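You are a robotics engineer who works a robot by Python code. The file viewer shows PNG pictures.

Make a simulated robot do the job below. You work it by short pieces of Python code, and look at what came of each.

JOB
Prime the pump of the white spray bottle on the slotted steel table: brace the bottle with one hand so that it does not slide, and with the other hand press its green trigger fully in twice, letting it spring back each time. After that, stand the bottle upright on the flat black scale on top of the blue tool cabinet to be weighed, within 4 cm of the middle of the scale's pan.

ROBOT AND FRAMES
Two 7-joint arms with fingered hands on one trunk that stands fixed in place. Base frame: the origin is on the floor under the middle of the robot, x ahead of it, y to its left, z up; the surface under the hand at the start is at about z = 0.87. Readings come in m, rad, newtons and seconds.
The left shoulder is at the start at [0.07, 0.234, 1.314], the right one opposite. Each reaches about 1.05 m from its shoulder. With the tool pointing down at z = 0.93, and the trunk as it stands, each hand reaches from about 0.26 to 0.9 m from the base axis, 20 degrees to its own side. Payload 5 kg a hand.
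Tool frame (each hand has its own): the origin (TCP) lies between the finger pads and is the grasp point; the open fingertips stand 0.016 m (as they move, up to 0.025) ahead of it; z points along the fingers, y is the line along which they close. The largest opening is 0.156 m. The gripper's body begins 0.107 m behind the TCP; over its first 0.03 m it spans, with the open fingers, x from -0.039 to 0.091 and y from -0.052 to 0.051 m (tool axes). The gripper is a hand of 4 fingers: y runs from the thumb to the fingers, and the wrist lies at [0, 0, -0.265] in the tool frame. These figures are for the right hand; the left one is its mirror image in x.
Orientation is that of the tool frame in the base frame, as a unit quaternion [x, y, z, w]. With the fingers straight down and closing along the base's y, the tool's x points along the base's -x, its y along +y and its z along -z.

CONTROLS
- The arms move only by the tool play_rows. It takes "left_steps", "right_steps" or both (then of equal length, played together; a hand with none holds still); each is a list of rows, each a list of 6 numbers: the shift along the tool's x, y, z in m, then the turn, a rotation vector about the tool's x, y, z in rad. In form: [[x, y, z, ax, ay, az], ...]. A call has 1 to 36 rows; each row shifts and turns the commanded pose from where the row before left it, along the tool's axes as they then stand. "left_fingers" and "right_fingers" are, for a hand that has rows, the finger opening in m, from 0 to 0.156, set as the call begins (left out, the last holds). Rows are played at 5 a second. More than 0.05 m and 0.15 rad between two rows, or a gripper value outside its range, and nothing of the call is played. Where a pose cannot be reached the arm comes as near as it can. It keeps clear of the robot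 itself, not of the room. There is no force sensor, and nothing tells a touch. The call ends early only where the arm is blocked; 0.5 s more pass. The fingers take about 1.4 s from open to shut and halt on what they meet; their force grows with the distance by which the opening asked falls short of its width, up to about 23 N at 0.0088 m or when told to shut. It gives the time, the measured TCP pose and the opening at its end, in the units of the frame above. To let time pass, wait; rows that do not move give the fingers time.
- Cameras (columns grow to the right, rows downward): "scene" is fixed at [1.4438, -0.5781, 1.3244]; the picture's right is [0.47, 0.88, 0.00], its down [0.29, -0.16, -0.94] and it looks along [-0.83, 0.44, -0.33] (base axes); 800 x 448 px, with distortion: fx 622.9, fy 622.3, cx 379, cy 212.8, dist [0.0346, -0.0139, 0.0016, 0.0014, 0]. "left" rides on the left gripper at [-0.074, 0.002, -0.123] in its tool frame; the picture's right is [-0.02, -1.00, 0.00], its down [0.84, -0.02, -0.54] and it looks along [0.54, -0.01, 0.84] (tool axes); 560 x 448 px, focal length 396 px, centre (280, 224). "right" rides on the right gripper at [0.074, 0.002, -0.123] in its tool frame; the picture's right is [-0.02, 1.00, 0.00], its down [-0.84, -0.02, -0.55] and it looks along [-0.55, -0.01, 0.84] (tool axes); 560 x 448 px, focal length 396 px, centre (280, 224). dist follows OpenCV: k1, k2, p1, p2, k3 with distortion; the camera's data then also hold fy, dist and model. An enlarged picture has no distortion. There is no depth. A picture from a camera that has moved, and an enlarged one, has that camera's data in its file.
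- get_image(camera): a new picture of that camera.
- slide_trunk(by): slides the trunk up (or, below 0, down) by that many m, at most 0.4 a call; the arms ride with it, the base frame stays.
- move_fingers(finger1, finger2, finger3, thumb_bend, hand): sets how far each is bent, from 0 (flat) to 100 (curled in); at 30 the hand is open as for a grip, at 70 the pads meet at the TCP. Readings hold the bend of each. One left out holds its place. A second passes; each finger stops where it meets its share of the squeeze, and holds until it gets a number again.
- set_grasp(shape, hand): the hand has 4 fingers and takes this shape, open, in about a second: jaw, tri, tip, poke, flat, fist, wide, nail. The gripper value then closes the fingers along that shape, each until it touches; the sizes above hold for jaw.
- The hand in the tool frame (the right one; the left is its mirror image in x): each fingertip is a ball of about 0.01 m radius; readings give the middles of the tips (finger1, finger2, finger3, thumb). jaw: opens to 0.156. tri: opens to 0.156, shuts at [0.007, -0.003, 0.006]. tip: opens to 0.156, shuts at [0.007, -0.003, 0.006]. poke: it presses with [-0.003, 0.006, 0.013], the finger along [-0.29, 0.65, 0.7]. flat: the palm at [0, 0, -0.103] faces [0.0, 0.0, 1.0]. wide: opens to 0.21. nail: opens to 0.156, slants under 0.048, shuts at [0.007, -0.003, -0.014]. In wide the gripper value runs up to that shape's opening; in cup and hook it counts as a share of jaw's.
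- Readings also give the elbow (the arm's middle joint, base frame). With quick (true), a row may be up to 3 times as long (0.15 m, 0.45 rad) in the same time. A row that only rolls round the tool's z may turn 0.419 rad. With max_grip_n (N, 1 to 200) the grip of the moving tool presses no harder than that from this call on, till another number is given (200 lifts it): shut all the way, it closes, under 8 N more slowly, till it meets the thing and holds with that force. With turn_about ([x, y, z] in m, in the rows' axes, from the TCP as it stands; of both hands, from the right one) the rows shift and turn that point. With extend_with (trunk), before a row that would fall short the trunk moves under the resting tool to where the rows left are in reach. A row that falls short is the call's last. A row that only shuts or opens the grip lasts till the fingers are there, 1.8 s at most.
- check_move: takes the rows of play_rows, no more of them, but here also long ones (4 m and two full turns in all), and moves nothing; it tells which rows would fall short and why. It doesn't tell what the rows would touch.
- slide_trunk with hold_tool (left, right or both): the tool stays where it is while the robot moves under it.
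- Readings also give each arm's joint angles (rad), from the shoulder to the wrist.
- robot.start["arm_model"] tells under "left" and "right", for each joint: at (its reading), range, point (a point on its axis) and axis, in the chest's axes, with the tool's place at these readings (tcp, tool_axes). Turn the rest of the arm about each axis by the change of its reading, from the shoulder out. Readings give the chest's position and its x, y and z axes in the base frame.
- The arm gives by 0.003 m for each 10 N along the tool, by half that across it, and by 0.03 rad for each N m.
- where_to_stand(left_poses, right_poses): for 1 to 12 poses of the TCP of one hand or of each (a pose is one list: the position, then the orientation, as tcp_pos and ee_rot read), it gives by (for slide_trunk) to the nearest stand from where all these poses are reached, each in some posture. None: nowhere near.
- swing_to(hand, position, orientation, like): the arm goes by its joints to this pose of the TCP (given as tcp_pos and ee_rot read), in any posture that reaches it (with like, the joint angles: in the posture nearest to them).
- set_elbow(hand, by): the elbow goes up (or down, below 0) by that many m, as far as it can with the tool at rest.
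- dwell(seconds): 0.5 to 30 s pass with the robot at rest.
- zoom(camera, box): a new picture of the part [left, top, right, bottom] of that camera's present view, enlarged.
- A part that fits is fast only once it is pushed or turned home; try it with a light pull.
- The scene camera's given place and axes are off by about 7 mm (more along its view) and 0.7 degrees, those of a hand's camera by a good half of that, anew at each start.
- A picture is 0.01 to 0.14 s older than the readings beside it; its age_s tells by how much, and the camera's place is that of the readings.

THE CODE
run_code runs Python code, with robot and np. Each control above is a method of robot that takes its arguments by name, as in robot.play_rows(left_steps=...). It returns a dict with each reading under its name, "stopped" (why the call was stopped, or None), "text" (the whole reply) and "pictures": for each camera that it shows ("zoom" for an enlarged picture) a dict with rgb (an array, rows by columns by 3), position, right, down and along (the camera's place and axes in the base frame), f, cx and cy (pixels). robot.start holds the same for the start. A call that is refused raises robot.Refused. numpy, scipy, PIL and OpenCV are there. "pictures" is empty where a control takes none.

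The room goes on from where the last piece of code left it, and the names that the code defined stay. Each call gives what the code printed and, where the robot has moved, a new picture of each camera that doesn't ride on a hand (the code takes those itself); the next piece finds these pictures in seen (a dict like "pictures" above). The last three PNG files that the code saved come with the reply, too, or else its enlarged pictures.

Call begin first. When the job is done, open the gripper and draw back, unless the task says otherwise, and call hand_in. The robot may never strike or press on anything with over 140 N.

Request:
begin()

```text
The code runs in /workdir/runs/start0.
time_s: 0.0
left_tcp_pos: [0.6012, 0.1382, 1.1515]
left_ee_rot: [0.0, 1.0, 0.0, 0.0]
left_finger_gap: 0.1562
left_shape: jaw
left_bend: [30.0, 30.0, 30.0, 30.0]
left_fingertips: [[-0.0226, 0.0884, 0.0055], [0.0223, 0.0874, 0.0059], [0.0216, -0.0881, 0.0058], [-0.0223, -0.0883, 0.0059]]
left_joint angles: [1.578, 0.787, -1.356, 1.592, -1.562, 1.791, -0.764]
left_elbow: [0.342, 0.4612, 1.3224]
right_tcp_pos: [0.4784, -0.239, 1.2338]
right_ee_rot: [0.001, 1.0, -0.001, 0.0]
right_finger_gap: 0.1559
right_shape: jaw
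right_bend: [30.0, 30.0, 30.0, 30.0]
right_fingertips: [[0.0227, 0.0876, 0.0061], [-0.0221, 0.0875, 0.0054], [-0.0218, -0.0876, 0.0058], [0.0222, -0.087, 0.0061]]
right_joint angles: [-0.162, 2.281, 0.356, 1.977, -0.874, 1.414, 2.112]
right_elbow: [0.1375, -0.4928, 1.5449]
trunk travel left (down, up): [-0.7, 0.24]
chest position: [-0.0003, -0.0008, 1.3146]
chest axes: [[1.0, 0.0002, -0.0002], [-0.0002, 1.0, 0.0], [0.0002, 0.0, 1.0]]
at 0 s; pictures: scene
```

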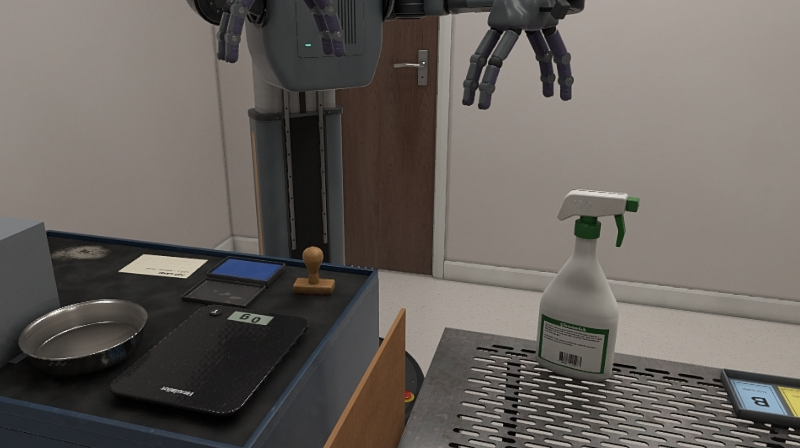

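```python
from PIL import Image
import json
def save(p,name):
    Image.fromarray(p['rgb']).save(name)
print(robot.start.keys())
print(robot.start['arm_model'])
for c in ['left','right']:
    r=robot.get_image(camera=c)
    p=r['pictures'][c]
    print({k:v for k,v in p.items() if k!='rgb'})
    save(p,c+'.png')
print({k:v for k,v in robot.start['pictures']['scene'].items() if k!='rgb'})
r=robot.zoom(camera='scene',box=[480,170,720,400])
p=r['pictures']['zoom']; save(p,'z.png'); print(p['rgb'].shape,{k:v for k,v in p.items() if k!='rgb'})
```

```text
dict_keys(['stopped', 'text', 'time_s', 'left_tcp_pos', 'left_ee_rot', 'left_finger_gap', 'left_shape', 'left_bend', 'left_fingertips', 'left_joint angles', 'left_elbow', 'right_tcp_pos', 'right_ee_rot', 'right_finger_gap', 'right_shape', 'right_bend', 'right_fingertips', 'right_joint angles', 'right_elbow', 'trunk travel left (down, up)', 'chest position', 'chest axes', 'pictures', 'arm_model'])
{'left': {'at': [1.57708, 0.78749, -1.35525, 1.59139, -1.56155, 1.79053, -0.76515], 'range': [[-1.15192, 2.96706], [-0.40143, 2.56563], [-2.56563, 2.56563], [0.03491, 2.51327], [-2.86234, 2.86234], [-2.00713, 2.00713], [-3.00197, 3.00197]], 'point': [[0.0698, 0.157, 0.0001], [0.0698, 0.2336, 0.0001], [0.1442, 0.3083, 0.0006], [0.3404, 0.46, 0.0088], [0.4555, 0.3876, 0.0386], [0.6009, 0.1384, 0.1013], [0.6009, 0.1384, 0.0463]], 'axis': [[0.0, -1.0, 0.0], [-0.0064, 0.0, 1.0], [-0.7056, -0.7086, -0.0045], [0.1578, -0.151, -0.9759], [-0.6761, 0.7038, -0.2182], [0.7211, 0.6928, 0.0], [-0.0002, 0.0002, 1.0]], 'slides': [False, False, False, False, False, False, False], 'tcp': [0.6009, 0.1384, -0.1633], 'tool_axes': [[-1.0, -0.0002, -0.0002], [-0.0002, 1.0, -0.0002], [0.0002, -0.0002, -1.0]]}, 'right': {'at': [-0.16319, 2.28202, 0.35587,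 1.97659, -0.87371, 1.41441, 2.11255], 'range': [[-1.15192, 2.96706], [-0.40143, 2.56563], [-2.56563, 2.56563], [0.03491, 2.51327], [-2.86234, 2.86234], [-2.00713, 2.00713], [-3.00197, 3.00197]], 'point': [[0.0698, -0.1569, 0.0001], [0.0698, -0.2335, 0.0001], [0.081, -0.3134, 0.068], [0.1388, -0.4923, 0.23], [0.2691, -0.4435, 0.2299], [0.4777, -0.2393, 0.1854], [0.4778, -0.2393, 0.1304]], 'axis': [[0.0, -1.0, 0.0], [-0.9867, 0.0, 0.1623], [0.1059, -0.7576, 0.6441], [-0.2285, 0.6119, 0.7572], [0.8474, 0.508, -0.1547], [-0.5142, 0.8577, -0.0004], [0.0011, 0.0002, -1.0]], 'slides': [False, False, False, False, False, False, False], 'tcp': [0.478, -0.2393, -0.0792], 'tool_axes': [[-1.0, 0.0017, -0.0011], [0.0017, 1.0, 0.0002], [0.0011, 0.0002, -1.0]]}}
{'position': array([0.675 , 0.14  , 1.2734]), 'right': array([ 0.023 , -0.9997,  0.0023]), 'down': array([-0.839 , -0.018 ,  0.5438]), 'along': array([-0.5435, -0.0144, -0.8393]), 'f': 395.7, 'cx': 280.0, 'cy': 224.0, 'age_s': 0.081}
{'position': array([ 0.4037, -0.238 ,  1.3576]), 'right': array([ 2.450e-02,  9.997e-01, -4.000e-04]), 'down': array([ 0.8377, -0.0204,  0.5457]), 'along': array([ 0.5455, -0.0138, -0.8379]), 'f': 395.7, 'cx': 280.0, 'cy': 224.0, 'age_s': 0.067}
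{'position': array([ 1.4438, -0.5781,  1.3244]), 'right': array([0.4697, 0.8829, 0.    ]), 'down': array([ 0.2946, -0.1567, -0.9427]), 'along': array([-0.8323,  0.4427, -0.3337]), 'f': 622.9, 'cx': 379.0, 'cy': 212.8, 'fy': 622.3, 'dist': array([ 0.0346, -0.0139,  0.0016,  0.0014,  0.    ]), 'model': 'radial', 'age_s': 0.065}
(448, 800, 3) {'position': array([ 1.4438, -0.5781,  1.3244]), 'right': array([0.4697, 0.8829, 0.    ]), 'down': array([ 0.2946, -0.1567, -0.9427]), 'along': array([-0.8323,  0.4427, -0.3337]), 'f': 1218.3, 'cx': -23.6, 'cy': 83.6, 'age_s': 0.065}
at 0 s; pictures: left.png, right.png, z.png
```

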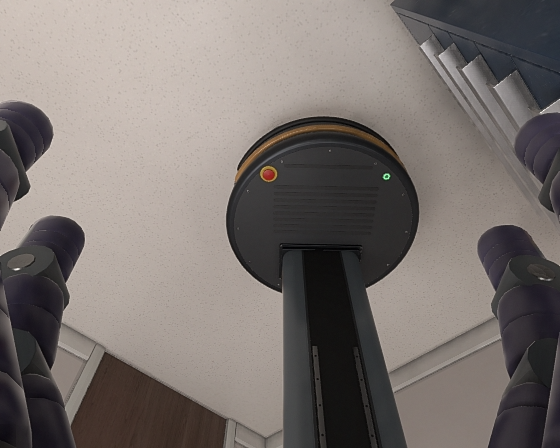

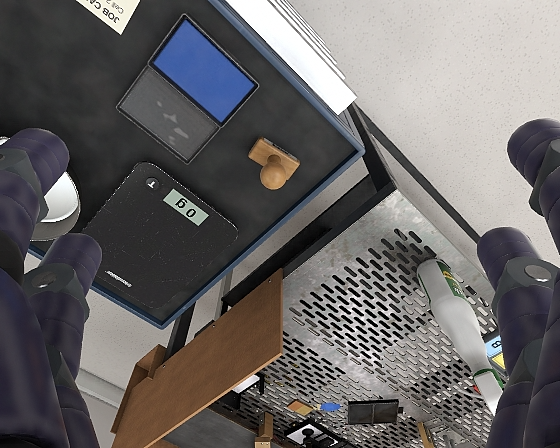

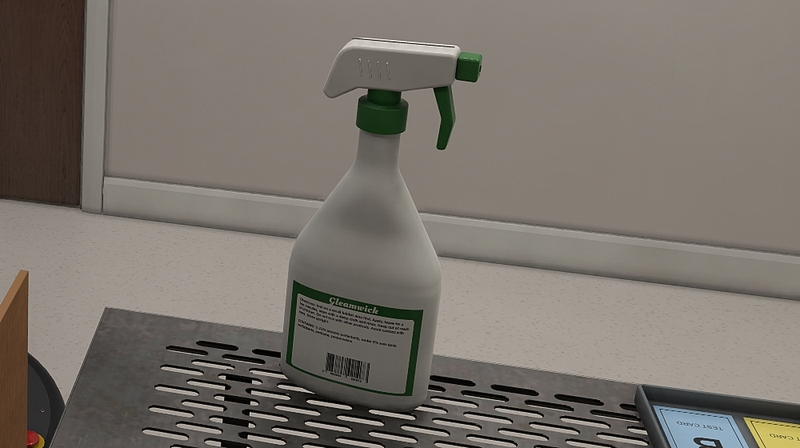

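```python
import cv2
from scipy.spatial.transform import Rotation as Rot
np.set_printoptions(precision=4,suppress=True)
def ray(p,u,v):
    if 'dist' in p:
        K=np.array([[p['f'],0,p['cx']],[0,p.get('fy',p['f']),p['cy']],[0,0,1]])
        x,y=cv2.undistortPoints(np.array([[[u,v]]],float),K,np.array(p['dist']))[0,0]
    else:
        x=(u-p['cx'])/p['f']; y=(v-p['cy'])/p['f']
    d=np.array(p['along'])+x*np.array(p['right'])+y*np.array(p['down'])
    return np.array(p['position']),d/np.linalg.norm(d)
def onz(p,u,v,z):
    o,d=ray(p,u,v); return o+d*(z-o[2])/d[2]
def tri(*obs):
    A=np.zeros((3,3));b=np.zeros(3);R=[]
    for p,u,v in obs:
        o,d=ray(p,u,v);M=np.eye(3)-np.outer(d,d);A+=M;b+=M@o;R.append((o,M))
    X=np.linalg.solve(A,b)
    return X,[round(float(np.linalg.norm(M@(X-o))),4) for o,M in R]
def proj(p,X):
    d=np.array(X)-p['position']; z=d@p['along']; x=d@p['right']/z; y=d@p['down']/z
    if 'dist' in p:
        k1,k2,p1,p2,k3=p['dist']; r2=x*x+y*y; s=1+k1*r2+k2*r2*r2
        x,y=x*s+2*p1*x*y+p2*(r2+2*x*x), y*s+p1*(r2+2*y*y)+2*p2*x*y
    return np.array([p['cx']+p['f']*x,p['cy']+p.get('fy',p['f'])*y])
def img(c): return robot.get_image(camera=c)['pictures'][c]
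def zoom(c,box): return robot.zoom(camera=c,box=box)['pictures']['zoom']
S0=robot.start['pictures']['scene']
R0=img('right')
Z0=p
Rz=zoom('right',[380,230,560,448]); save(Rz,'a.png')
Rz2=zoom('right',[40,130,300,340]); save(Rz2,'b.png')
Sz2=zoom('scene',[80,280,340,430]); save(Sz2,'c.png')
for q in (Rz,Rz2,Sz2): print(q['rgb'].shape,q['f'],q['cx'],q['cy'])
print(tri((S0,312,253),(R0,273,178)))
print(tri((S0,216,312),(R0,152,184)))
print(tri((S0,445,328),(R0,397,190)))
print(tri((S0,586,231),(R0,484,376)))
```

```text
(448, 560, 3) 813.3 -15.4 -12.3
(448, 560, 3) 844.3 514.7 200.5
(448, 800, 3) 1865.9 903.4 -199.6
(array([ 0.6094, -0.2516,  0.9433]), [0.0003, 0.0003])
(array([ 0.6381, -0.4117,  0.8954]), [0.0002, 0.0002])
(array([ 0.7025, -0.0619,  0.8076]), [0.0001, 0.0001])
(array([0.8824, 0.0322, 1.019 ]), [0.0035, 0.0035])
at 0 s; pictures: a.png, b.png, c.png
```

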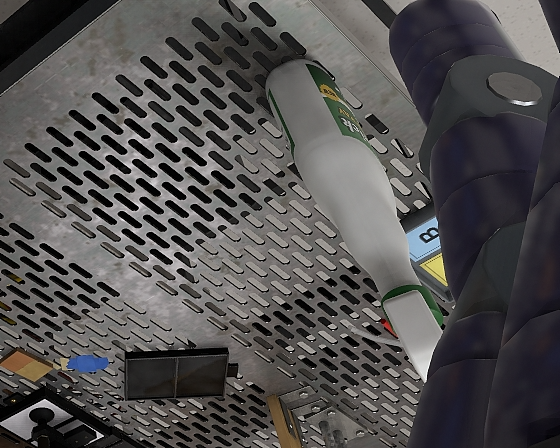

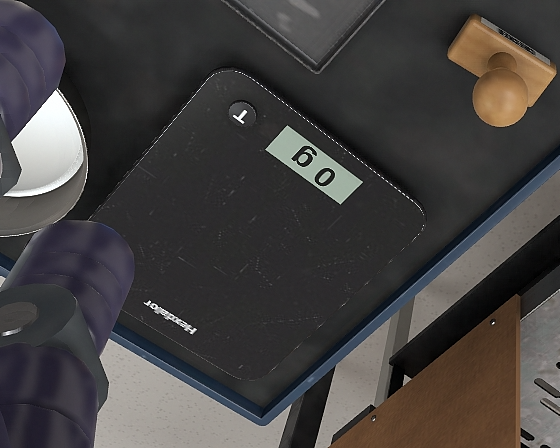

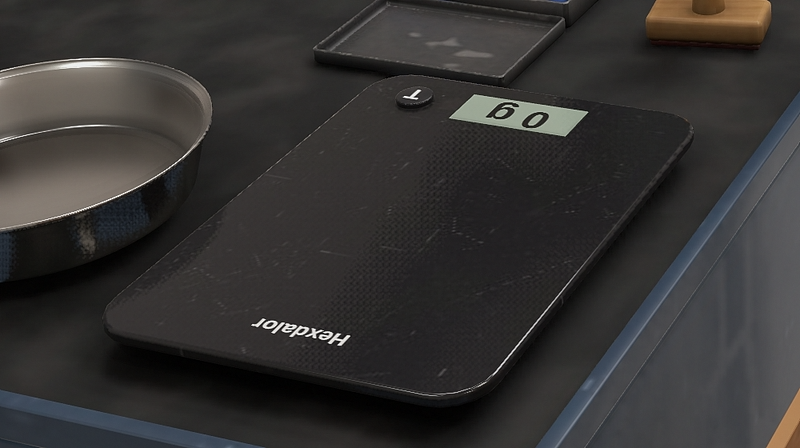

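```python
for uv in [(282,372),(350,402),(425,402),(400,411)]:
    print(onz(Z0,*uv,0.807))
print('scale', tri((Sz2,415,97),(Rz2,242,115)), tri((Sz2,449,117),(Rz2,265,150)), tri((Sz2,566,137),(Rz2,340,205)), tri((Sz2,588,112),(Rz2,361,182)),tri((Sz2,345,340),(Rz2,195,331)))
for uv in [(385,72),(702,117),(470,402),(95,330)]:
    print(onz(Sz2,*uv,0.892))
for uv in [(224,60),(433,215),(255,392)]:
    print(onz(Rz2,*uv,0.892))
print('board',tri((S0,404,308),(R0,282,268)))
state={}
def upd(r):
    for k,v in r.items():
        if k not in('pictures','text'): state[k]=v
    return r
upd(robot.start)
def pose(h): return np.array(state[h+'_tcp_pos']),Rot.from_quat(state[h+'_ee_rot'])
def mkrows(p0,R0_,p1,R1,step=0.03,astep=0.12,n=None):
    rv=(R0_.inv()*R1).as_rotvec()
    if n is None: n=max(1,int(np.ceil(max(np.linalg.norm(p1-p0)/step,np.linalg.norm(rv)/astep))))
    rows=[];R=R0_
    for i in range(n):
        d=R.inv().apply((p1-p0)/n)
        rows.append([float(x) for x in list(d)+list(rv/n)])
        R=R*Rot.from_rotvec(rv/n)
    return rows
def show(h=None):
    for h in ([h] if h else ['left','right']):
        p,R=pose(h)
        print(h,p,'z',R.apply([0,0,1]),'y',R.apply([0,1,0]),'gap',state[h+'_finger_gap'],'elbow',state[h+'_elbow'],'q',state[h+'_joint angles'],'bend',state[h+'_bend'])
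def go(h,p1,R1=None,step=0.03,astep=0.12,check=False,**kw):
    p0,R0_=pose(h)
    if R1 is None: R1=R0_
    rows=mkrows(p0,R0_,np.array(p1,float),R1,step,astep)
    if check:
        r=robot.check_move(**{h+'_steps':rows[:36]}); print(r['text']); return r
    for i in range(0,len(rows),36):
        r=upd(robot.play_rows(**{h+'_steps':rows[i:i+36]},**kw))
        if r['stopped']: print('STOPPED',r['stopped']); break
    show(h)
    return r
def ori(z,y):
    z=np.array(z,float);z/=np.linalg.norm(z);y=np.array(y,float);y-=z*(y@z);y/=np.linalg.norm(y)
    return Rot.from_matrix(np.c_[np.cross(y,z),y,z])
show()
```

```text
[0.8447 0.0045 0.807 ]
[0.8986 0.0217 0.807 ]
[0.9244 0.0702 0.807 ]
[0.9239 0.0455 0.807 ]
scale (array([ 0.638 , -0.4119,  0.8952]), [0.0006, 0.0006]) (array([ 0.6633, -0.4025,  0.8945]), [0.0005, 0.0005]) (array([ 0.7061, -0.3605,  0.8943]), [0.0, 0.0]) (array([ 0.6886, -0.3443,  0.8944]), [0.0002, 0.0002]) (array([ 0.8136, -0.4826,  0.8936]), [0.001, 0.001])
[ 0.5991 -0.4178  0.892 ]
[ 0.7142 -0.2971  0.892 ]
[ 0.8698 -0.4512  0.892 ]
[ 0.759  -0.5668  0.892 ]
[ 0.6031 -0.4158  0.892 ]
[ 0.717  -0.3003  0.892 ]
[ 0.8784 -0.4505  0.892 ]
board (array([ 0.7851, -0.2195,  0.9133]), [0.0279, 0.0279])
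left [0.6012 0.1382 1.1515] z [ 0.  0. -1.] y [0. 1. 0.] gap 0.1562 elbow [0.342, 0.4612, 1.3224] q [1.578, 0.787, -1.356, 1.592, -1.562, 1.791, -0.764] bend [30.0, 30.0, 30.0, 30.0]
right [ 0.4784 -0.239   1.2338] z [-0.    -0.002 -1.   ] y [ 0.002  1.    -0.002] gap 0.1559 elbow [0.1375, -0.4928, 1.5449] q [-0.162, 2.281, 0.356, 1.977, -0.874, 1.414, 2.112] bend [30.0, 30.0, 30.0, 30.0]
at 0 s; pictures: none, as the robot has not moved
```

```python
def hd(deg,pitch=0):
    a=np.radians(deg);b=np.radians(pitch)
    return np.array([np.cos(a)*np.cos(b),np.sin(a)*np.cos(b),-np.sin(b)])
def oriL(deg,pitch=0): return ori(hd(deg,pitch),hd(deg+90))
def oriR(deg,pitch=0): return ori(hd(deg,pitch),hd(deg-90))
go('left',[0.70,0.22,1.12],oriL(-40,0),check=True)
go('right',[0.68,-0.17,1.17],oriR(45,20),check=True)
```

```text
every row is in reach
left fingertips at the last pose, as now bent (base frame): [[0.761, 0.284, 1.141], [0.761, 0.284, 1.097], [0.648, 0.149, 1.097], [0.648, 0.149, 1.141]]
every row is in reach
right fingertips at the last pose, as now bent (base frame): [[0.751, -0.222, 1.19], [0.74, -0.233, 1.149], [0.617, -0.11, 1.149], [0.628, -0.099, 1.19]]
at 0 s; pictures: scene
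```

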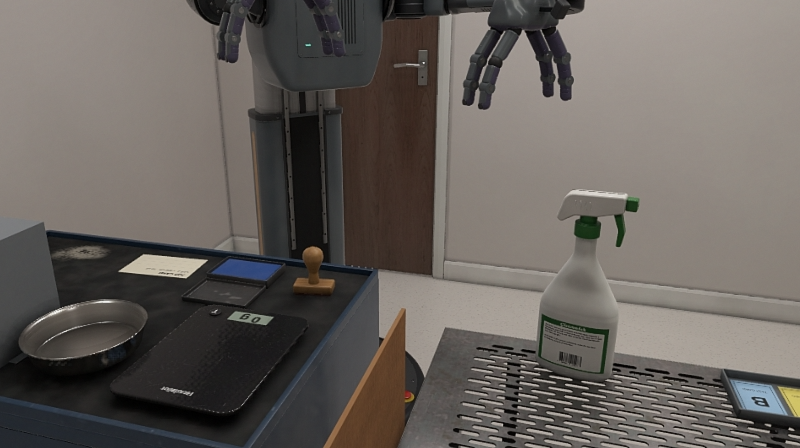

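```python
go('left',[0.72,0.22,1.12],oriL(-40,0))
L1=img('left'); save(L1,'a.png')
print({k:v for k,v in L1.items() if k!='rgb'})
```

```text
left [0.72   0.2213 1.1192] z [ 0.7667 -0.6421 -0.0008] y [ 0.6421  0.7667 -0.0018] gap 0.1562 elbow [0.1065, 0.4656, 1.0536] q [0.009, 0.735, -0.126, 1.752, -0.951, 0.487, -3.014] bend [30.0, 30.0, 30.0, 30.0]
{'position': array([0.6273, 0.3025, 1.1916]), 'right': array([-0.6441, -0.7645,  0.026 ]), 'down': array([-0.4306,  0.3343, -0.8384]), 'along': array([ 0.6322, -0.5512, -0.5445]), 'f': 395.7, 'cx': 280.0, 'cy': 224.0, 'age_s': 0.084}
at 5 s; pictures: scene, a.png
```

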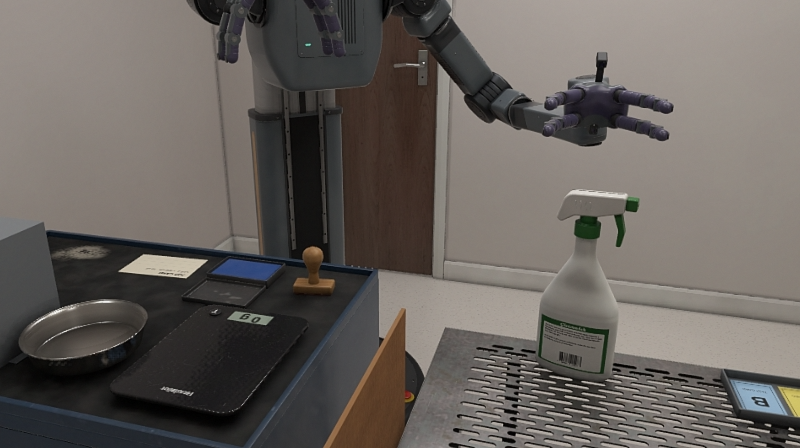

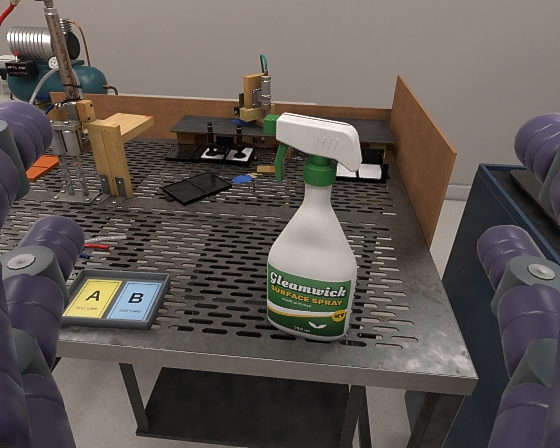

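```python
Lz=zoom('left',[250,100,375,200]); save(Lz,'a.png')
Sz=zoom('scene',[525,180,675,264]); save(Sz,'b.png')
Lz2=zoom('left',[200,170,425,350]); save(Lz2,'c.png')
```

```text
at 5 s; pictures: a.png, b.png, c.png
```

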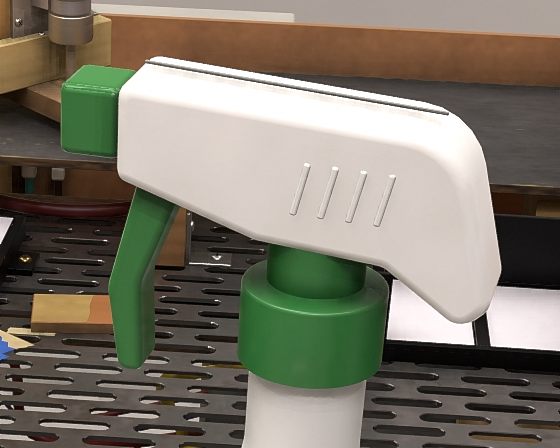

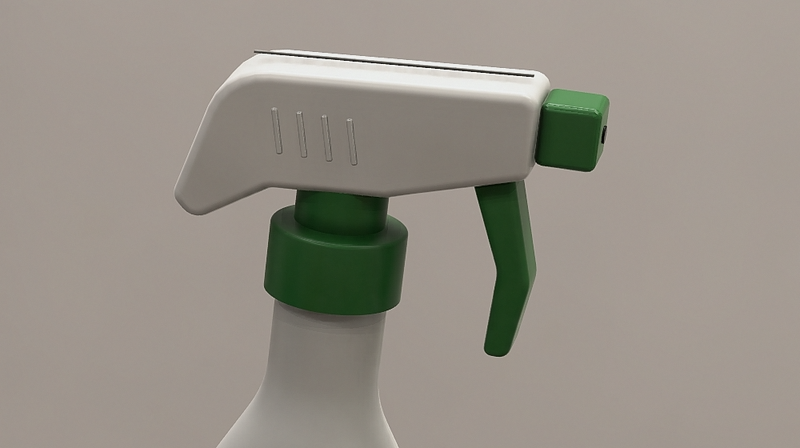

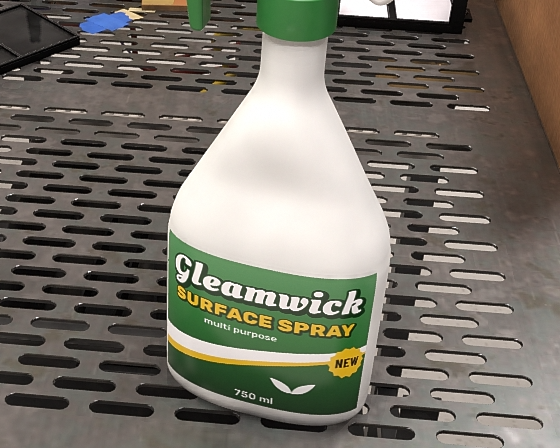

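```python
go('right',[0.74,-0.15,1.17],oriR(45,20))
R1=img('right'); save(R1,'a.png')
print({k:v for k,v in R1.items() if k!='rgb'})
```

```text
right [ 0.7412 -0.1515  1.1711] z [ 0.663   0.6631 -0.3475] y [ 0.7058 -0.7084 -0.0051] gap 0.1559 elbow [0.2124, -0.5513, 1.3671] q [-1.037, 1.95, 0.728, 2.012, 0.607, 0.059, 2.552] bend [30.0, 30.0, 30.0, 30.0]
{'position': array([ 0.6782, -0.2175,  1.2824]), 'right': array([ 0.7014, -0.7123, -0.0256]), 'down': array([-0.5816, -0.5511, -0.5984]), 'along': array([ 0.4121,  0.4347, -0.8008]), 'f': 395.7, 'cx': 280.0, 'cy': 224.0, 'age_s': 0.076}
at 9 s; pictures: scene, a.png
```

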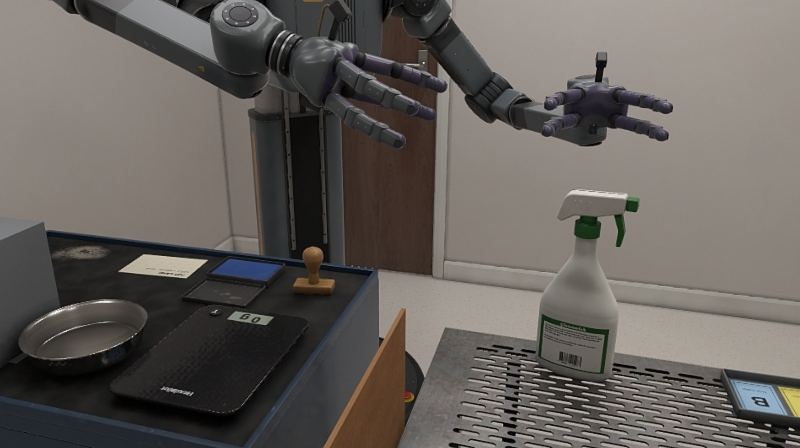

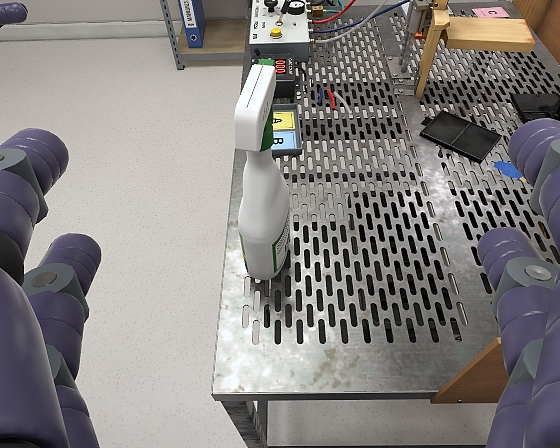

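```python
Rz=zoom('right',[185,50,325,162]); save(Rz,'a.png')
Rz3=zoom('right',[170,140,360,292]); save(Rz3,'b.png')
```

```text
at 9 s; pictures: a.png, b.png
```

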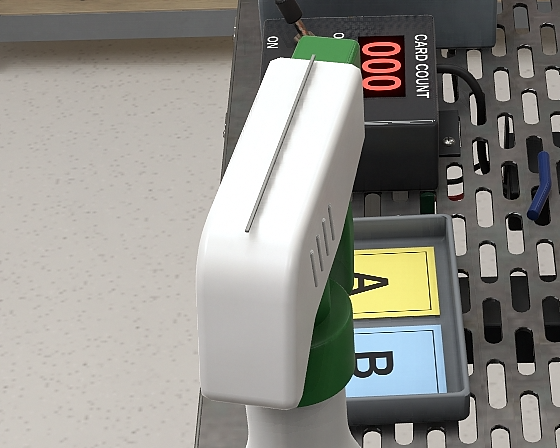

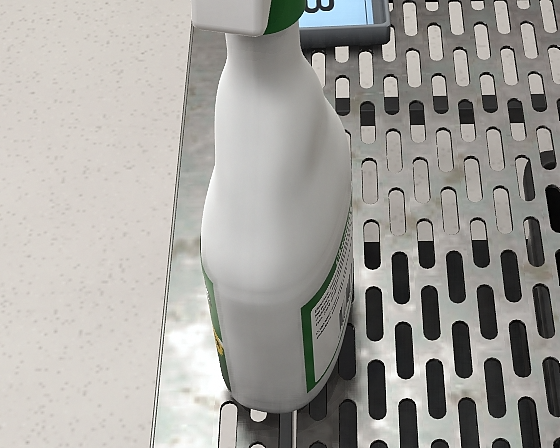

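```python
A,e=tri((Rz,247,231),(Lz,449,114),(Sz,254,52));print(A,e)
B,e=tri((Rz,314,55),(Lz,145,62),(Sz,534,76));print(B,e)
A2,e=tri((Rz,247,231),(Lz,449,114));print(A2,e)
B2,e=tri((Rz,314,55),(Lz,145,62));print(B2,e)
print(np.degrees(np.arctan2(*(B-A)[[1,0]])),np.degrees(np.arctan2(*(B2-A2)[[1,0]])))
ang=np.degrees(np.arctan2(*(B2-A2)[[1,0]]))
U=hd(ang);W=hd(ang+90)
def onplane(p,u,v,P,n):
    o,d=ray(p,u,v); return o+d*((P-o)@n)/(d@n)
C=onplane(Lz,311,340,A2,W);print('collar',C)
C0=np.array([C[0],C[1],0])
def loc(X): d=X-C0; return np.array([d@U,d@W,d[2]])
for nm,uv in dict(trigtip=(130,366),knee_f=(108,282),knee_b=(153,270),top_f=(137,188),top_b=(178,207),noz=(62,120),noz_b=(85,153),tail=(470,321),tailb=(500,270),back=(478,140),colL=(240,320),colR=(386,325),neckL=(246,420),neckR=(362,420)).items():
    print('L',nm,loc(onplane(Lz,*uv,A2,W)))
for nm,uv in dict(trigtip=(497,355),knee_f=(536,268),knee_b=(496,272),top_f=(524,182),top_b=(476,188),noz=(605,135),tail=(195,214),colL=(267,250),colR=(406,265),neckL=(270,350),neckR=(381,360)).items():
    print('S',nm,loc(onplane(Sz,*uv,A2,W)))
for uv in [(259,72),(250,92),(172,205),(168,235),(167,360),(326,80),(387,225),(390,260),(372,390)]:
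    print(uv,loc(onplane(Lz2,*uv,A2,W)))
print('table corner',tri((R1,212,394),(L1,478,378)),tri((R1,212,394),(L1,478,378),(S0,445,328)))
print('board',tri((R1,498,338),(L1,456,153)),tri((R1,498,338),(S0,404,308)),tri((L1,456,153),(S0,404,308)),tri((L1,456,153),(R0,282,355)), tri((S0,404,308),(R0,282,355)))
```

```text
[0.8618 0.0159 1.0698] [0.0065, 0.0022, 0.0083]
[0.9176 0.0518 1.073 ] [0.007, 0.0019, 0.0087]
[0.8621 0.012  1.0658] [0.0013, 0.0013]
[0.9184 0.0488 1.0685] [0.002, 0.002]
32.745037536953866 33.13574458911924
collar [0.8839 0.0263 1.0096]
L trigtip [ 0.0438 -0.      0.9954]
L knee_f [ 0.0498 -0.      1.0166]
L knee_b [ 0.0388 -0.      1.0214]
L top_f [ 0.0433 -0.      1.041 ]
L top_b [ 0.0334 -0.      1.0378]
L noz [ 0.0614 -0.      1.0547]
L noz_b [ 0.0559 -0.      1.0477]
L tail [-0.0357 -0.      1.0203]
L tailb [-0.0406 -0.      1.0335]
L back [-0.032   0.      1.0621]
L colL [ 0.0172 -0.      1.012 ]
L colR [-0.017  -0.      1.0163]
L neckL [ 0.0141 -0.      0.9859]
L neckR [-0.0139 -0.      0.991 ]
S trigtip [0.0469 0.     1.0101]
S knee_f [0.053  0.     1.0342]
S knee_b [0.0441 0.     1.0315]
S top_f [ 0.0476 -0.      1.0554]
S top_b [ 0.037 -0.     1.052]
S noz [0.0641 0.     1.07  ]
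S tail [-0.0289  0.      1.0336]
S colL [-0.0103  0.      1.0272]
S colR [0.0232 0.     1.0294]
S neckL [-0.0068  0.      1.0007]
S neckR [0.0201 0.     1.0034]
(259, 72) [0.0147 0.     0.9793]
(250, 92) [ 0.0182 -0.      0.9684]
(172, 205) [ 0.054  -0.      0.8966]
(168, 235) [ 0.0559 -0.      0.8771]
(167, 360) [0.0556 0.     0.7885]
(326, 80) [-0.015   0.      0.9809]
(387, 225) [-0.0506 -0.      0.9104]
(390, 260) [-0.0546 -0.      0.8904]
(372, 390) [-0.0567 -0.      0.8028]
table corner (array([ 0.6954, -0.0694,  0.7945]), [0.0022, 0.0022]) (array([ 0.6958, -0.0645,  0.8014]), [0.0067, 0.0037, 0.0067])
board (array([ 0.8768, -0.2547,  0.9683]), [0.0018, 0.0018]) (array([ 0.8783, -0.2496,  0.9734]), [0.005, 0.005]) (array([ 0.8714, -0.242 ,  0.9709]), [0.0023, 0.0023]) (array([ 0.8747, -0.2467,  0.9749]), [0.0052, 0.0052]) (array([ 0.8825, -0.2467,  0.9754]), [0.0003, 0.0003])
at 9 s; pictures: none, as the robot has not moved
```

```python
print('cab corner',tri((R0,364,151),(S0,378,270)))
print('cab corner2',tri((R0,163,329),(S0,243,447)))
print('stamp',tri((R0,273,178),(S0,313,256)))
# body thickness, from right cam, on plane through axis normal U
for uv in [(201,235),(212,335),(351,150),(353,310),(226,45),(301,45)]:
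    print(uv,loc(onplane(Rz3,*uv,C,U)))
for uv in [(222,385),(255,410),(290,410),(318,392)]:
    print(uv,loc(onz(Rz3,*uv,0.80)))
for uv in [(170,375),(200,402),(250,420),(310,428),(350,420),(370,400)]:
    print(uv,loc(onz(Lz2,*uv,0.80)))
def P(u,w,z): return C0+u*U+w*W+np.array([0,0,z])
go('right',P(-0.005,0,0.865),oriR(ang,22),check=True)
go('left',P(0.01,0,1.025),oriL(ang-90,0),check=True)
```

```text
cab corner (array([ 0.6035, -0.1348,  0.886 ]), [0.0017, 0.0017])
cab corner2 (array([ 0.9194, -0.4536,  0.8873]), [0.002, 0.002])
stamp (array([ 0.6117, -0.2514,  0.939 ]), [0.0001, 0.0001])
(201, 235) [0.     0.0389 0.8584]
(212, 335) [0.     0.0428 0.772 ]
(351, 150) [ 0.     -0.0317  0.9311]
(353, 310) [-0.     -0.0318  0.8156]
(226, 45) [-0.      0.0153  0.9805]
(301, 45) [-0.     -0.0135  0.9852]
(222, 385) [-0.0432  0.0236  0.8   ]
(255, 410) [-0.0534  0.005   0.8   ]
(290, 410) [-0.0504 -0.0112  0.8   ]
(318, 392) [-0.0385 -0.0221  0.8   ]
(170, 375) [0.0473 0.0203 0.8   ]
(200, 402) [0.0269 0.0331 0.8   ]
(250, 420) [-0.0006  0.0366  0.8   ]
(310, 428) [-0.0305  0.0322  0.8   ]
(350, 420) [-0.0489  0.0208  0.8   ]
(370, 400) [-0.0567  0.0044  0.8   ]
right hand would fall short: row 1, 2, 3, 4, 5, 6, 7, 8, 9, 10, 11, 12, 13 (row 1: joint 1 at its end (1 is at the shoulder); short by 0.016 m and 0.017 rad; another posture of the arm reaches the last pose; with extend_with the robot looks for a place from which the rows are in reach)
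right fingertips at the last pose, as now bent (base frame): [[0.939, -0.039, 0.885], [0.925, -0.048, 0.844], [0.83, 0.098, 0.844], [0.843, 0.107, 0.885]]
left hand would fall short: row 5, 6, 7, 8, 9, 10 (row 5: joint 7 at its end (1 is at the shoulder); short by 0.007 m and 0.0 rad; another posture of the arm reaches the last pose; with extend_with the robot looks for a place from which the rows are in reach)
left fingertips at the last pose, as now bent (base frame): [[0.969, 0.074, 1.047], [0.969, 0.074, 1.003], [0.821, -0.022, 1.002], [0.821, -0.022, 1.046]]
at 9 s; pictures: scene
```

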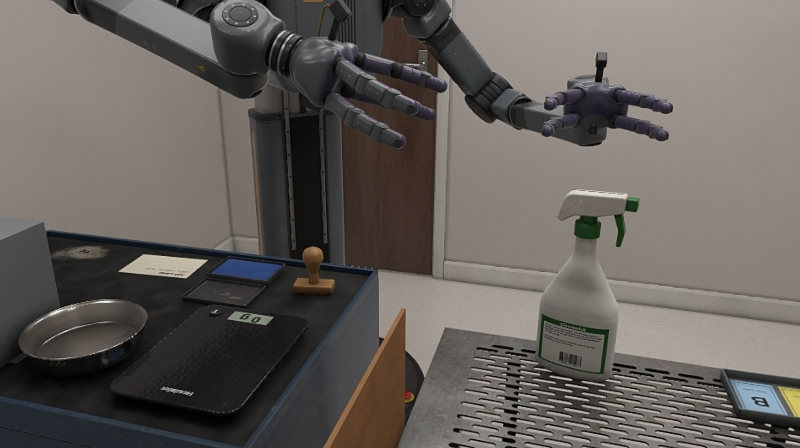

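```python
from scipy.optimize import least_squares
AM=robot.start['arm_model']
def fk(h,q,chest=None):
    m=AM[h]; chest=np.array(state['chest position'] if chest is None else chest)
    R=np.eye(3);t=np.zeros(3);pts=[]
    for i in range(7):
        p=np.array(m['point'][i]);a=np.array(m['axis'][i]);a=a/np.linalg.norm(a)
        pts.append(R@p+t+chest)
        Ri=Rot.from_rotvec(a*(q[i]-m['at'][i])).as_matrix()
        t=R@(p-Ri@p)+t;R=R@Ri
    return R@np.array(m['tcp'])+t+chest,Rot.from_matrix(R@np.array(m['tool_axes']).T),np.array(pts)
for h in ['left','right']:
    p,R,pts=fk(h,state[h+'_joint angles']);print(p,R.as_quat(),state[h+'_tcp_pos'],state[h+'_ee_rot'],pts[3],state[h+'_elbow'])
def ik(h,p,R,q0,ez=None,chest=None):
    lo,hi=np.array(AM[h]['range']).T
    def f(q):
        pp,RR,pts=fk(h,q,chest)
        r=list(pp-p)+list(0.3*(RR.inv()*R).as_rotvec())+list(0.001*(q-q0))
        if ez is not None: r.append(0.2*(pts[3][2]-ez))
        return r
    s=least_squares(f,np.clip(q0,lo+1e-3,hi-1e-3),bounds=(lo,hi))
    pp,RR,pts=fk(h,s.x,chest)
    return s.x,np.linalg.norm(pp-p),pts
print('box',onz(S0,58,305,0.875),onz(S0,0,365,0.875))
b=onz(S0,58,305,0.875); print(onplane(S0,45,222,b,hd(-28)))
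print(state['chest position'])
for ez in [1.0,1.1,1.2,1.3]:
  for q0 in ([0,0.8,0,1.5,0,0,0],[0,0.8,0,1.5,2,0.5,0],[0,0.8,0,1.5,-2,-0.5,0],[0,0.8,0,1.5,0,0,2.5]):
    q,e,pts=ik('right',P(-0.005,0,0.865),oriR(ang,22),np.array(q0,float),ez);print('R',ez,q.round(2),round(e,4),pts[3],pts[5])
for ez in [1.1,1.2]:
  for q0 in ([0,0.8,0,1.5,2,-0.5,0],[0,0.8,0,1.5,-1,0.5,-2.8]):
    q,e,pts=ik('left',P(0.01,0,1.025),oriL(ang-90,0),np.array(q0,float),ez);print('L',ez,q.round(2),round(e,4),pts[3],pts[5])
```

```text
[0.7199 0.2218 1.1196] [ 0.2409  0.6648 -0.2418  0.6644] [0.7203, 0.2203, 1.1196] [0.241, 0.665, -0.242, 0.664] [0.1047 0.4687 1.0508] [0.1062, 0.4682, 1.0519]
[ 0.7407 -0.1511  1.1704] [ 0.7587  0.3126  0.5276 -0.2197] [0.7412, -0.1515, 1.1711] [0.759, 0.312, 0.527, -0.22] [ 0.2114 -0.5512  1.3677] [0.2124, -0.5513, 1.3671]
box [ 0.4633 -0.6087  0.875 ] [ 0.6075 -0.6797  0.875 ]
[ 0.4652 -0.6052  1.0094]
[-0.0003, 0.0007, 1.3122]
R 1.0 [ 0.46 -0.08 -0.34  1.15  0.57 -0.48  1.04] 0.0004 [ 0.2529 -0.1946  1.0131] [ 0.6739 -0.1107  0.9641]
R 1.0 [ 1.09  0.39 -1.52  1.06  2.86  0.13 -0.01] 0.0068 [ 0.3689 -0.3365  1.1568] [ 0.6701 -0.113   0.9452]
R 1.0 [ 0.48 -0.1  -0.08  0.89 -2.09  0.47 -2.8 ] 0.0005 [ 0.261  -0.1958  1.0181] [ 0.6736 -0.1106  0.9641]
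R 1.0 [ 0.46 -0.06 -0.36  1.15  0.57 -0.47  1.07] 0.0004 [ 0.2538 -0.1991  1.0131] [ 0.6738 -0.1106  0.9641]
R 1.1 [ 0.79  0.34 -1.24  0.96 -0.48 -0.04  3.  ] 0.0006 [ 0.3202 -0.3193  1.0794] [ 0.6748 -0.1105  0.9659]
R 1.1 [ 1.17  0.39 -1.64  1.07  2.86  0.15  0.1 ] 0.0037 [ 0.379  -0.3352  1.177 ] [ 0.6728 -0.1127  0.9541]
R 1.1 [ 0.8   0.33 -1.21  0.91 -0.87  0.01 -2.9 ] 0.0008 [ 0.3227 -0.3192  1.082 ] [ 0.6743 -0.1099  0.9662]
R 1.1 [ 0.79  0.34 -1.24  0.96 -0.48 -0.04  3.  ] 0.0006 [ 0.3202 -0.3193  1.0794] [ 0.6748 -0.1105  0.9659]
R 1.2 [ 0.84  0.36 -1.33  0.98 -0.39 -0.06  3.  ] 0.0034 [ 0.3286 -0.3267  1.0918] [ 0.6775 -0.1103  0.9734]
R 1.2 [ 1.26  0.37 -1.78  1.09  2.86  0.19  0.23] 0.0001 [ 0.3899 -0.3306  1.2011] [ 0.6742 -0.1107  0.9639]
R 1.2 [ 1.27  0.34 -1.99  0.86 -1.62 -0.19 -1.42] 0.0 [ 0.3918 -0.322   1.1993] [ 0.6743 -0.1107  0.9641]
R 1.2 [ 0.84  0.36 -1.33  0.98 -0.39 -0.06  3.  ] 0.0034 [ 0.3286 -0.3267  1.0918] [ 0.6775 -0.1103  0.9734]
R 1.3 [ 0.89  0.38 -1.41  1.   -0.31 -0.08  3.  ] 0.0063 [ 0.3367 -0.3329  1.1046] [ 0.6802 -0.11    0.9811]
R 1.3 [ 1.59  0.07 -2.57  1.15  2.58  0.5   1.28] 0.0004 [ 0.4217 -0.2397  1.2907] [ 0.6741 -0.1106  0.9646]
R 1.3 [ 1.5   0.17 -2.57  0.88 -1.18 -0.4  -1.31] 0.0016 [ 0.416  -0.2755  1.2604] [ 0.6738 -0.1108  0.9662]
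R 1.3 [ 0.89  0.38 -1.41  1.   -0.31 -0.08  3.  ] 0.0063 [ 0.3367 -0.3329  1.1046] [ 0.6802 -0.11    0.9811]
L 1.1 [ 0.81  0.36 -0.6   1.01  2.18 -0.73  0.07] 0.0 [0.3298 0.3421 1.0998] [0.7475 0.2533 1.025 ]
L 1.1 [ 0.62  0.09 -0.12  0.94 -1.56  0.91 -3.  ] 0.0248 [0.3004 0.2631 1.0469] [0.7231 0.2429 1.0742]
L 1.2 [ 1.06  0.49 -1.13  0.9   2.86 -0.66 -0.23] 0.0007 [0.3592 0.3737 1.1666] [0.7484 0.2536 1.0265]
L 1.2 [ 0.64  0.11 -0.15  0.92 -1.52  0.9  -3.  ] 0.024 [0.304  0.2683 1.0507] [0.7266 0.2435 1.0761]
at 9 s; pictures: none, as the robot has not moved
```

```python
go('right',[0.62,-0.27,1.27],oriR(ang,22),check=True)
go('left',[0.70,0.36,1.2],oriL(-40,0),check=True)
for ez in [1.1,1.2,1.3]:
    q,e,pts=ik('right',np.array([0.68,-0.2,1.25]),oriR(ang,22),np.array([1.0,0.8,-1.5,1.5,-1,-0.5,-1.42]),ez);print('R',ez,q.round(2),round(e,4),pts[3],pts[5])
for ez in [1.1,1.2,1.3]:
    q,e,pts=ik('right',np.array([0.738,-0.434,0.96]),oriR(0,22),np.array([1.0,0.8,-1.5,1.5,-1,-0.5,-1.42]),ez);print('Rplace',ez,q.round(2),round(e,4),pts[3],pts[5])
q,e,pts=ik('left',np.array([0.72,0.34,1.2]),oriL(-45,0),np.array([0.8,0.5,-0.6,1.5,2,-0.7,0]),1.12);print('L',q.round(2),round(e,4),pts[3],pts[5])
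```

```text
every row is in reach
right fingertips at the last pose, as now bent (base frame): [[0.677, -0.334, 1.287], [0.663, -0.343, 1.246], [0.568, -0.198, 1.246], [0.581, -0.189, 1.287]]
every row is in reach
left fingertips at the last pose, as now bent (base frame): [[0.761, 0.424, 1.222], [0.761, 0.424, 1.178], [0.648, 0.289, 1.177], [0.648, 0.289, 1.221]]
R 1.1 [ 0.31  0.84  0.06  2.04 -1.9   1.04 -1.76] 0.0 [ 0.1713 -0.496   1.1002] [ 0.4746 -0.3341  1.3491]
R 1.2 [ 0.36  1.2  -0.14  2.03 -1.7   0.75 -1.66] 0.0 [ 0.1469 -0.5584  1.2002] [ 0.4746 -0.3341  1.3491]
R 1.3 [ 1.11  1.47 -1.02  2.03 -1.49  0.49 -1.65] 0.0 [ 0.1324 -0.5799  1.3003] [ 0.4746 -0.3341  1.3491]
Rplace 1.1 [-0.01  1.18 -0.49  1.73 -0.5  -0.33 -3.  ] 0.0025 [ 0.0967 -0.5524  1.165 ] [ 0.4911 -0.4345  1.0525]
Rplace 1.2 [ 0.15  1.29 -0.71  1.73 -0.55 -0.36 -2.83] 0.0 [ 0.1122 -0.5649  1.2006] [ 0.4927 -0.434   1.0591]
Rplace 1.3 [ 1.69  1.35 -2.4   1.7  -0.79 -0.45 -2.24] 0.0 [ 0.1694 -0.5711  1.2996] [ 0.4927 -0.434   1.0591]
L [ 0.03  0.97  0.22  1.87  2.15 -0.73  0.57] 0.0 [0.1067 0.5279 1.12  ] [0.5329 0.5271 1.2   ]
at 9 s; pictures: scene
```

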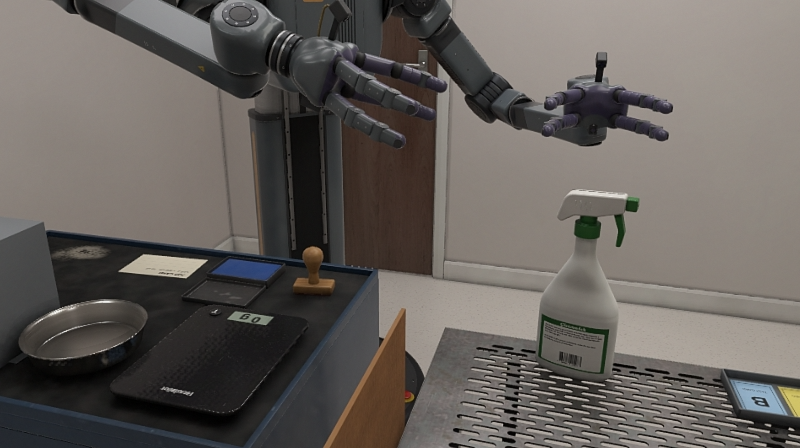

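```python
go('right',[0.62,-0.27,1.28],oriR(ang,22))
go('left',[0.70,0.36,1.2],oriL(-40,0))
def oriRd(deg,pitch=0): return ori(hd(deg,pitch),hd(deg+90))
for tgt,R in [(np.array([0.66,-0.22,1.25]),oriRd(ang,28)),(P(-0.15,0,0.95),oriRd(ang,28)),(P(0,0,0.865),oriRd(ang,28)),(P(0,0,1.08),oriRd(ang,28)),(np.array([0.74,-0.44,1.08]),oriRd(0,28)),(np.array([0.74,-0.44,0.96]),oriRd(0,28))]:
  for ez in [1.15,1.25]:
    q,e,pts=ik('right',tgt,R,np.array([0.6,0.8,-0.8,1.5,-1,0.5,1]),ez);print('R',ez,q.round(2),round(e,4),pts[3],pts[5])
```

```text
right [ 0.6185 -0.2678  1.2801] z [ 0.7764  0.5121 -0.3674] y [ 0.5525 -0.8335  0.0056] gap 0.1559 elbow [0.0138, -0.5335, 1.4829] q [0.463, 2.154, -0.613, 2.405, 0.684, 0.12, 2.721] bend [30.0, 30.0, 30.0, 30.0]
left [0.6986 0.3609 1.2023] z [ 0.7658 -0.6431 -0.0033] y [0.6431 0.7658 0.0048] gap 0.1562 elbow [0.0939, 0.4931, 1.0782] q [-0.04, 0.817, 0.215, 1.682, -0.949, 0.785, -2.868] bend [30.0, 30.0, 30.0, 30.0]
R 1.15 [ 0.3   1.02  0.06  2.04 -1.78  1.06  1.44] 0.0 [ 0.1557 -0.5332  1.1501] [ 0.4643 -0.3476  1.3742]
R 1.25 [ 0.36  1.35 -0.14  2.04 -1.57  0.78  1.48] 0.0 [ 0.1286 -0.575   1.2501] [ 0.4643 -0.3476  1.3742]
R 1.15 [ 0.81  0.85 -1.1   1.63 -2.31  0.4   1.86] 0.0 [ 0.2641 -0.477   1.1498] [ 0.5626 -0.1834  1.0742]
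R 1.25 [ 1.32  0.87 -1.69  1.67 -2.6   0.31  2.5 ] 0.0 [ 0.3121 -0.481   1.2493] [ 0.5626 -0.1834  1.0743]
R 1.15 [ 1.07  0.36 -1.62  0.86 -1.1   0.02  0.86] 0.0 [ 0.3666 -0.3278  1.1494] [ 0.6882 -0.1013  0.9893]
R 1.25 [ 1.44  0.23 -2.3   0.84 -1.55 -0.15  1.98] 0.0 [ 0.4117 -0.2901  1.2495] [ 0.6881 -0.1014  0.9892]
R 1.15 [ 0.98  0.44 -0.88  1.24 -2.18  0.66  1.54] 0.0 [ 0.3549 -0.3595  1.15  ] [ 0.6882 -0.1014  1.2042]
R 1.25 [ 1.35  0.55 -1.46  1.22 -1.94  0.43  1.79] 0.0 [ 0.3795 -0.389   1.2498] [ 0.6882 -0.1014  1.2042]
R 1.15 [-0.03  1.07  0.13  1.82 -2.26  0.7   1.82] 0.0 [ 0.0976 -0.544   1.15  ] [ 0.5064 -0.44    1.2042]
R 1.25 [ 0.07  1.39 -0.14  1.82 -2.23  0.53  2.11] 0.0 [ 0.1069 -0.5781  1.25  ] [ 0.5064 -0.44    1.2042]
R 1.15 [-0.02  1.1  -0.12  1.7  -2.4   0.45  1.96] 0.0 [ 0.0987 -0.5438  1.1499] [ 0.5064 -0.44    1.0842]
R 1.25 [ 0.57  1.38 -0.87  1.73 -2.64  0.37  2.54] 0.0 [ 0.1363 -0.5735  1.2495] [ 0.5064 -0.44    1.0843]
at 14 s; pictures: scene
```

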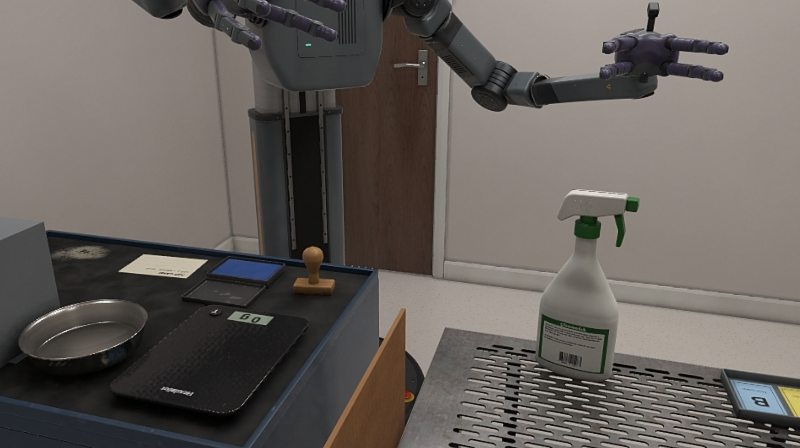

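```python
R2=img('right'); save(R2,'a.png')
r=upd(robot.play_rows(right_steps=[[0,0,0,0,0,-np.pi/12]]*12)); print(r['stopped']); show('right')
q,e,pts=ik('left',np.array([0.70,0.36,1.2]),oriL(-45,0),np.array([0.0,0.85,0.2,1.7,2.2,-0.78,0.3]),1.1);print(q)
r=upd(robot.swing_to(hand='left',position=[0.70,0.36,1.2],orientation=list(oriL(-45,0).as_quat()),like=[float(x) for x in q])); print(r['stopped']); show('left')
```

```text
None
right [ 0.6186 -0.2697  1.2801] z [ 0.7776  0.5106 -0.367 ] y [-0.549   0.8358 -0.0005] gap 0.1559 elbow [0.0219, -0.5721, 1.3961] q [0.784, 1.899, -0.843, 2.192, -0.663, 0.298, 0.777] bend [30.0, 30.0, 30.0, 30.0]
[-0.0382  0.8863  0.3403  1.8924  2.0969 -0.8291  0.5912]
None
left [0.7    0.3588 1.1998] z [ 0.7065 -0.7077  0.0013] y [0.7077 0.7065 0.0005] gap 0.1562 elbow [0.0811, 0.5634, 1.1929] q [-0.164, 1.197, 0.291, 1.843, 2.548, -0.66, 0.328] bend [30.0, 30.0, 30.0, 30.0]
at 24 s; pictures: scene, a.png
```

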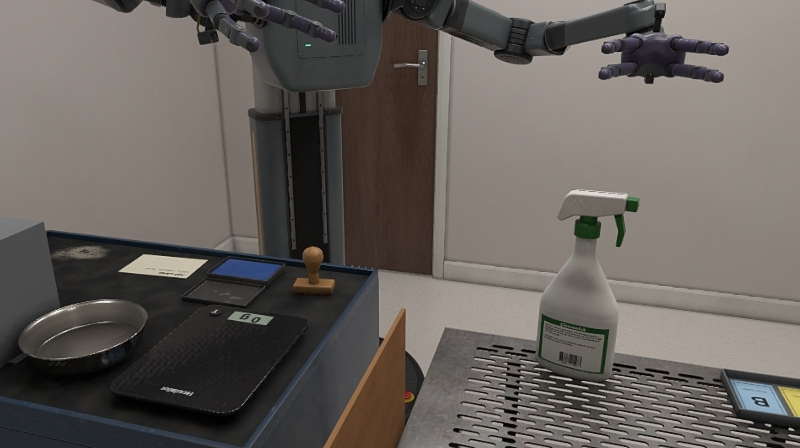

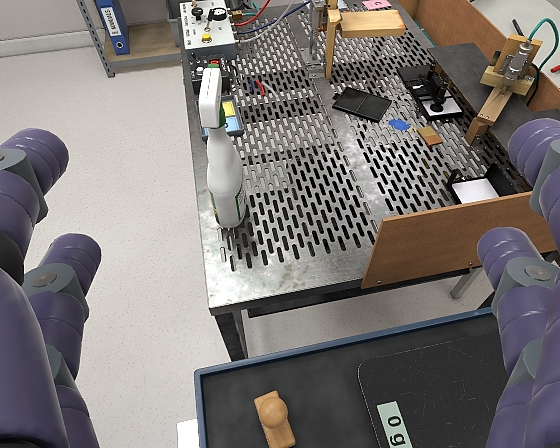

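```python
go('left',P(0.0,0.17,1.04),oriL(ang-90,0))
L2=img('left'); save(L2,'a.png')
go('right',P(-0.11,0,1.08),oriRd(ang,28))
R3=img('right'); save(R3,'b.png')
```

```text
left [0.7902 0.1693 1.0402] z [ 0.5509 -0.8346 -0.0012] y [ 0.8346  0.5509 -0.0007] gap 0.1562 elbow [0.215, 0.4459, 1.0715] q [0.431, 0.672, -0.333, 1.473, 2.175, -0.801, 0.199] bend [30.0, 30.0, 30.0, 30.0]
right [ 0.7921 -0.0327  1.0787] z [ 0.7387  0.4836 -0.4695] y [-0.5496  0.8354 -0.0043] gap 0.1559 elbow [0.2832, -0.4404, 1.1239] q [0.764, 0.689, -0.747, 1.653, -2.231, 0.733, 1.646] bend [30.0, 30.0, 30.0, 30.0]
at 30 s; pictures: scene, a.png, b.png
```

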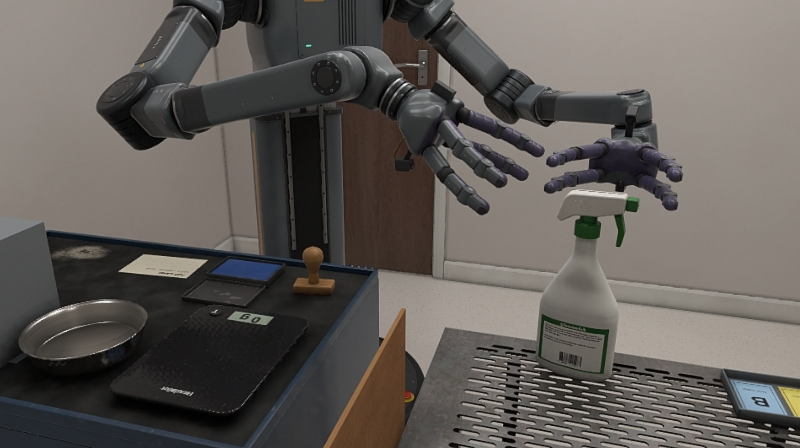

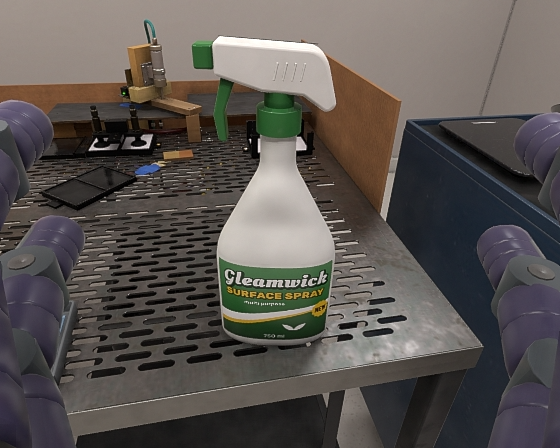

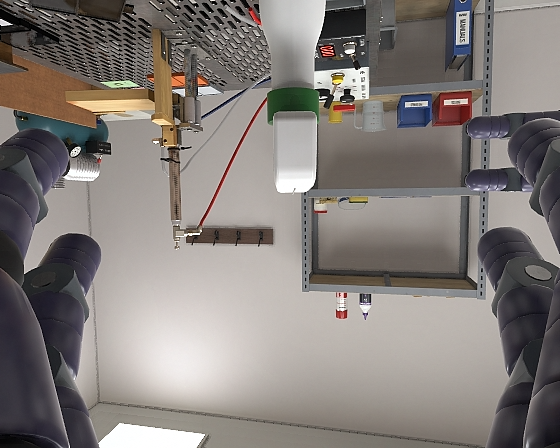

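```python
Lz=zoom('left',[180,20,355,160]); save(Lz,'a.png')
Rz=zoom('right',[180,20,405,200]); save(Rz,'b.png')
print(tri((L2,279,121),(R3,293,104)))
print(proj(R3,P(0,0,1.01)),proj(L2,P(0,0,1.01)))
def tips(h):
    p,R=pose(h); return p+R.apply(np.array(state[h+'_fingertips']))
print([proj(R3,t) for t in tips('left')])
print([proj(R3,t) for t in tips('right')])
print([proj(L2,t) for t in tips('left')])
print([proj(seen['scene'],t) for t in tips('left')])
print([proj(seen['scene'],t) for t in tips('right')])
Sz=zoom('scene',[440,110,700,256]); save(Sz,'c.png')
print([proj(Sz,t) for t in tips('left')])
print([proj(Sz,t) for t in tips('right')])
```

```text
(array([0.8791, 0.0336, 1.0177]), [0.0003, 0.0003])
[278.9259  91.1505] [278.7681 126.6292]
[array([473.6516, 175.0558]), array([475.2912, 121.4652]), array([683.9057,  49.8297]), array([675.9717, 159.9672])]
[array([533.2608, 138.7312]), array([498.2332, 244.9424]), array([ 69.9165, 252.5775]), array([ 32.6625, 152.1993])]
[array([ 19.4506, 136.0882]), array([ 59.7889, 242.6003]), array([491.9747, 248.5414]), array([531.8121, 146.8621])]
[array([672.218 , 181.3371]), array([666.6331, 210.2588]), array([547.6032, 192.4308]), array([549.9902, 166.2348])]
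[array([519.0989, 179.7401]), array([534.6988, 155.7835]), array([496.4451, 185.9521]), array([479.3633, 212.5845])]
[array([710.706 , 218.7842]), array([693.8954, 306.9211]), array([334.3756, 252.7156]), array([341.6122, 172.5108])]
[array([247.6229, 213.8386]), array([295.0854, 140.4701]), array([178.5331, 232.8723]), array([126.3417, 314.5602])]
at 30 s; pictures: a.png, b.png, c.png
```

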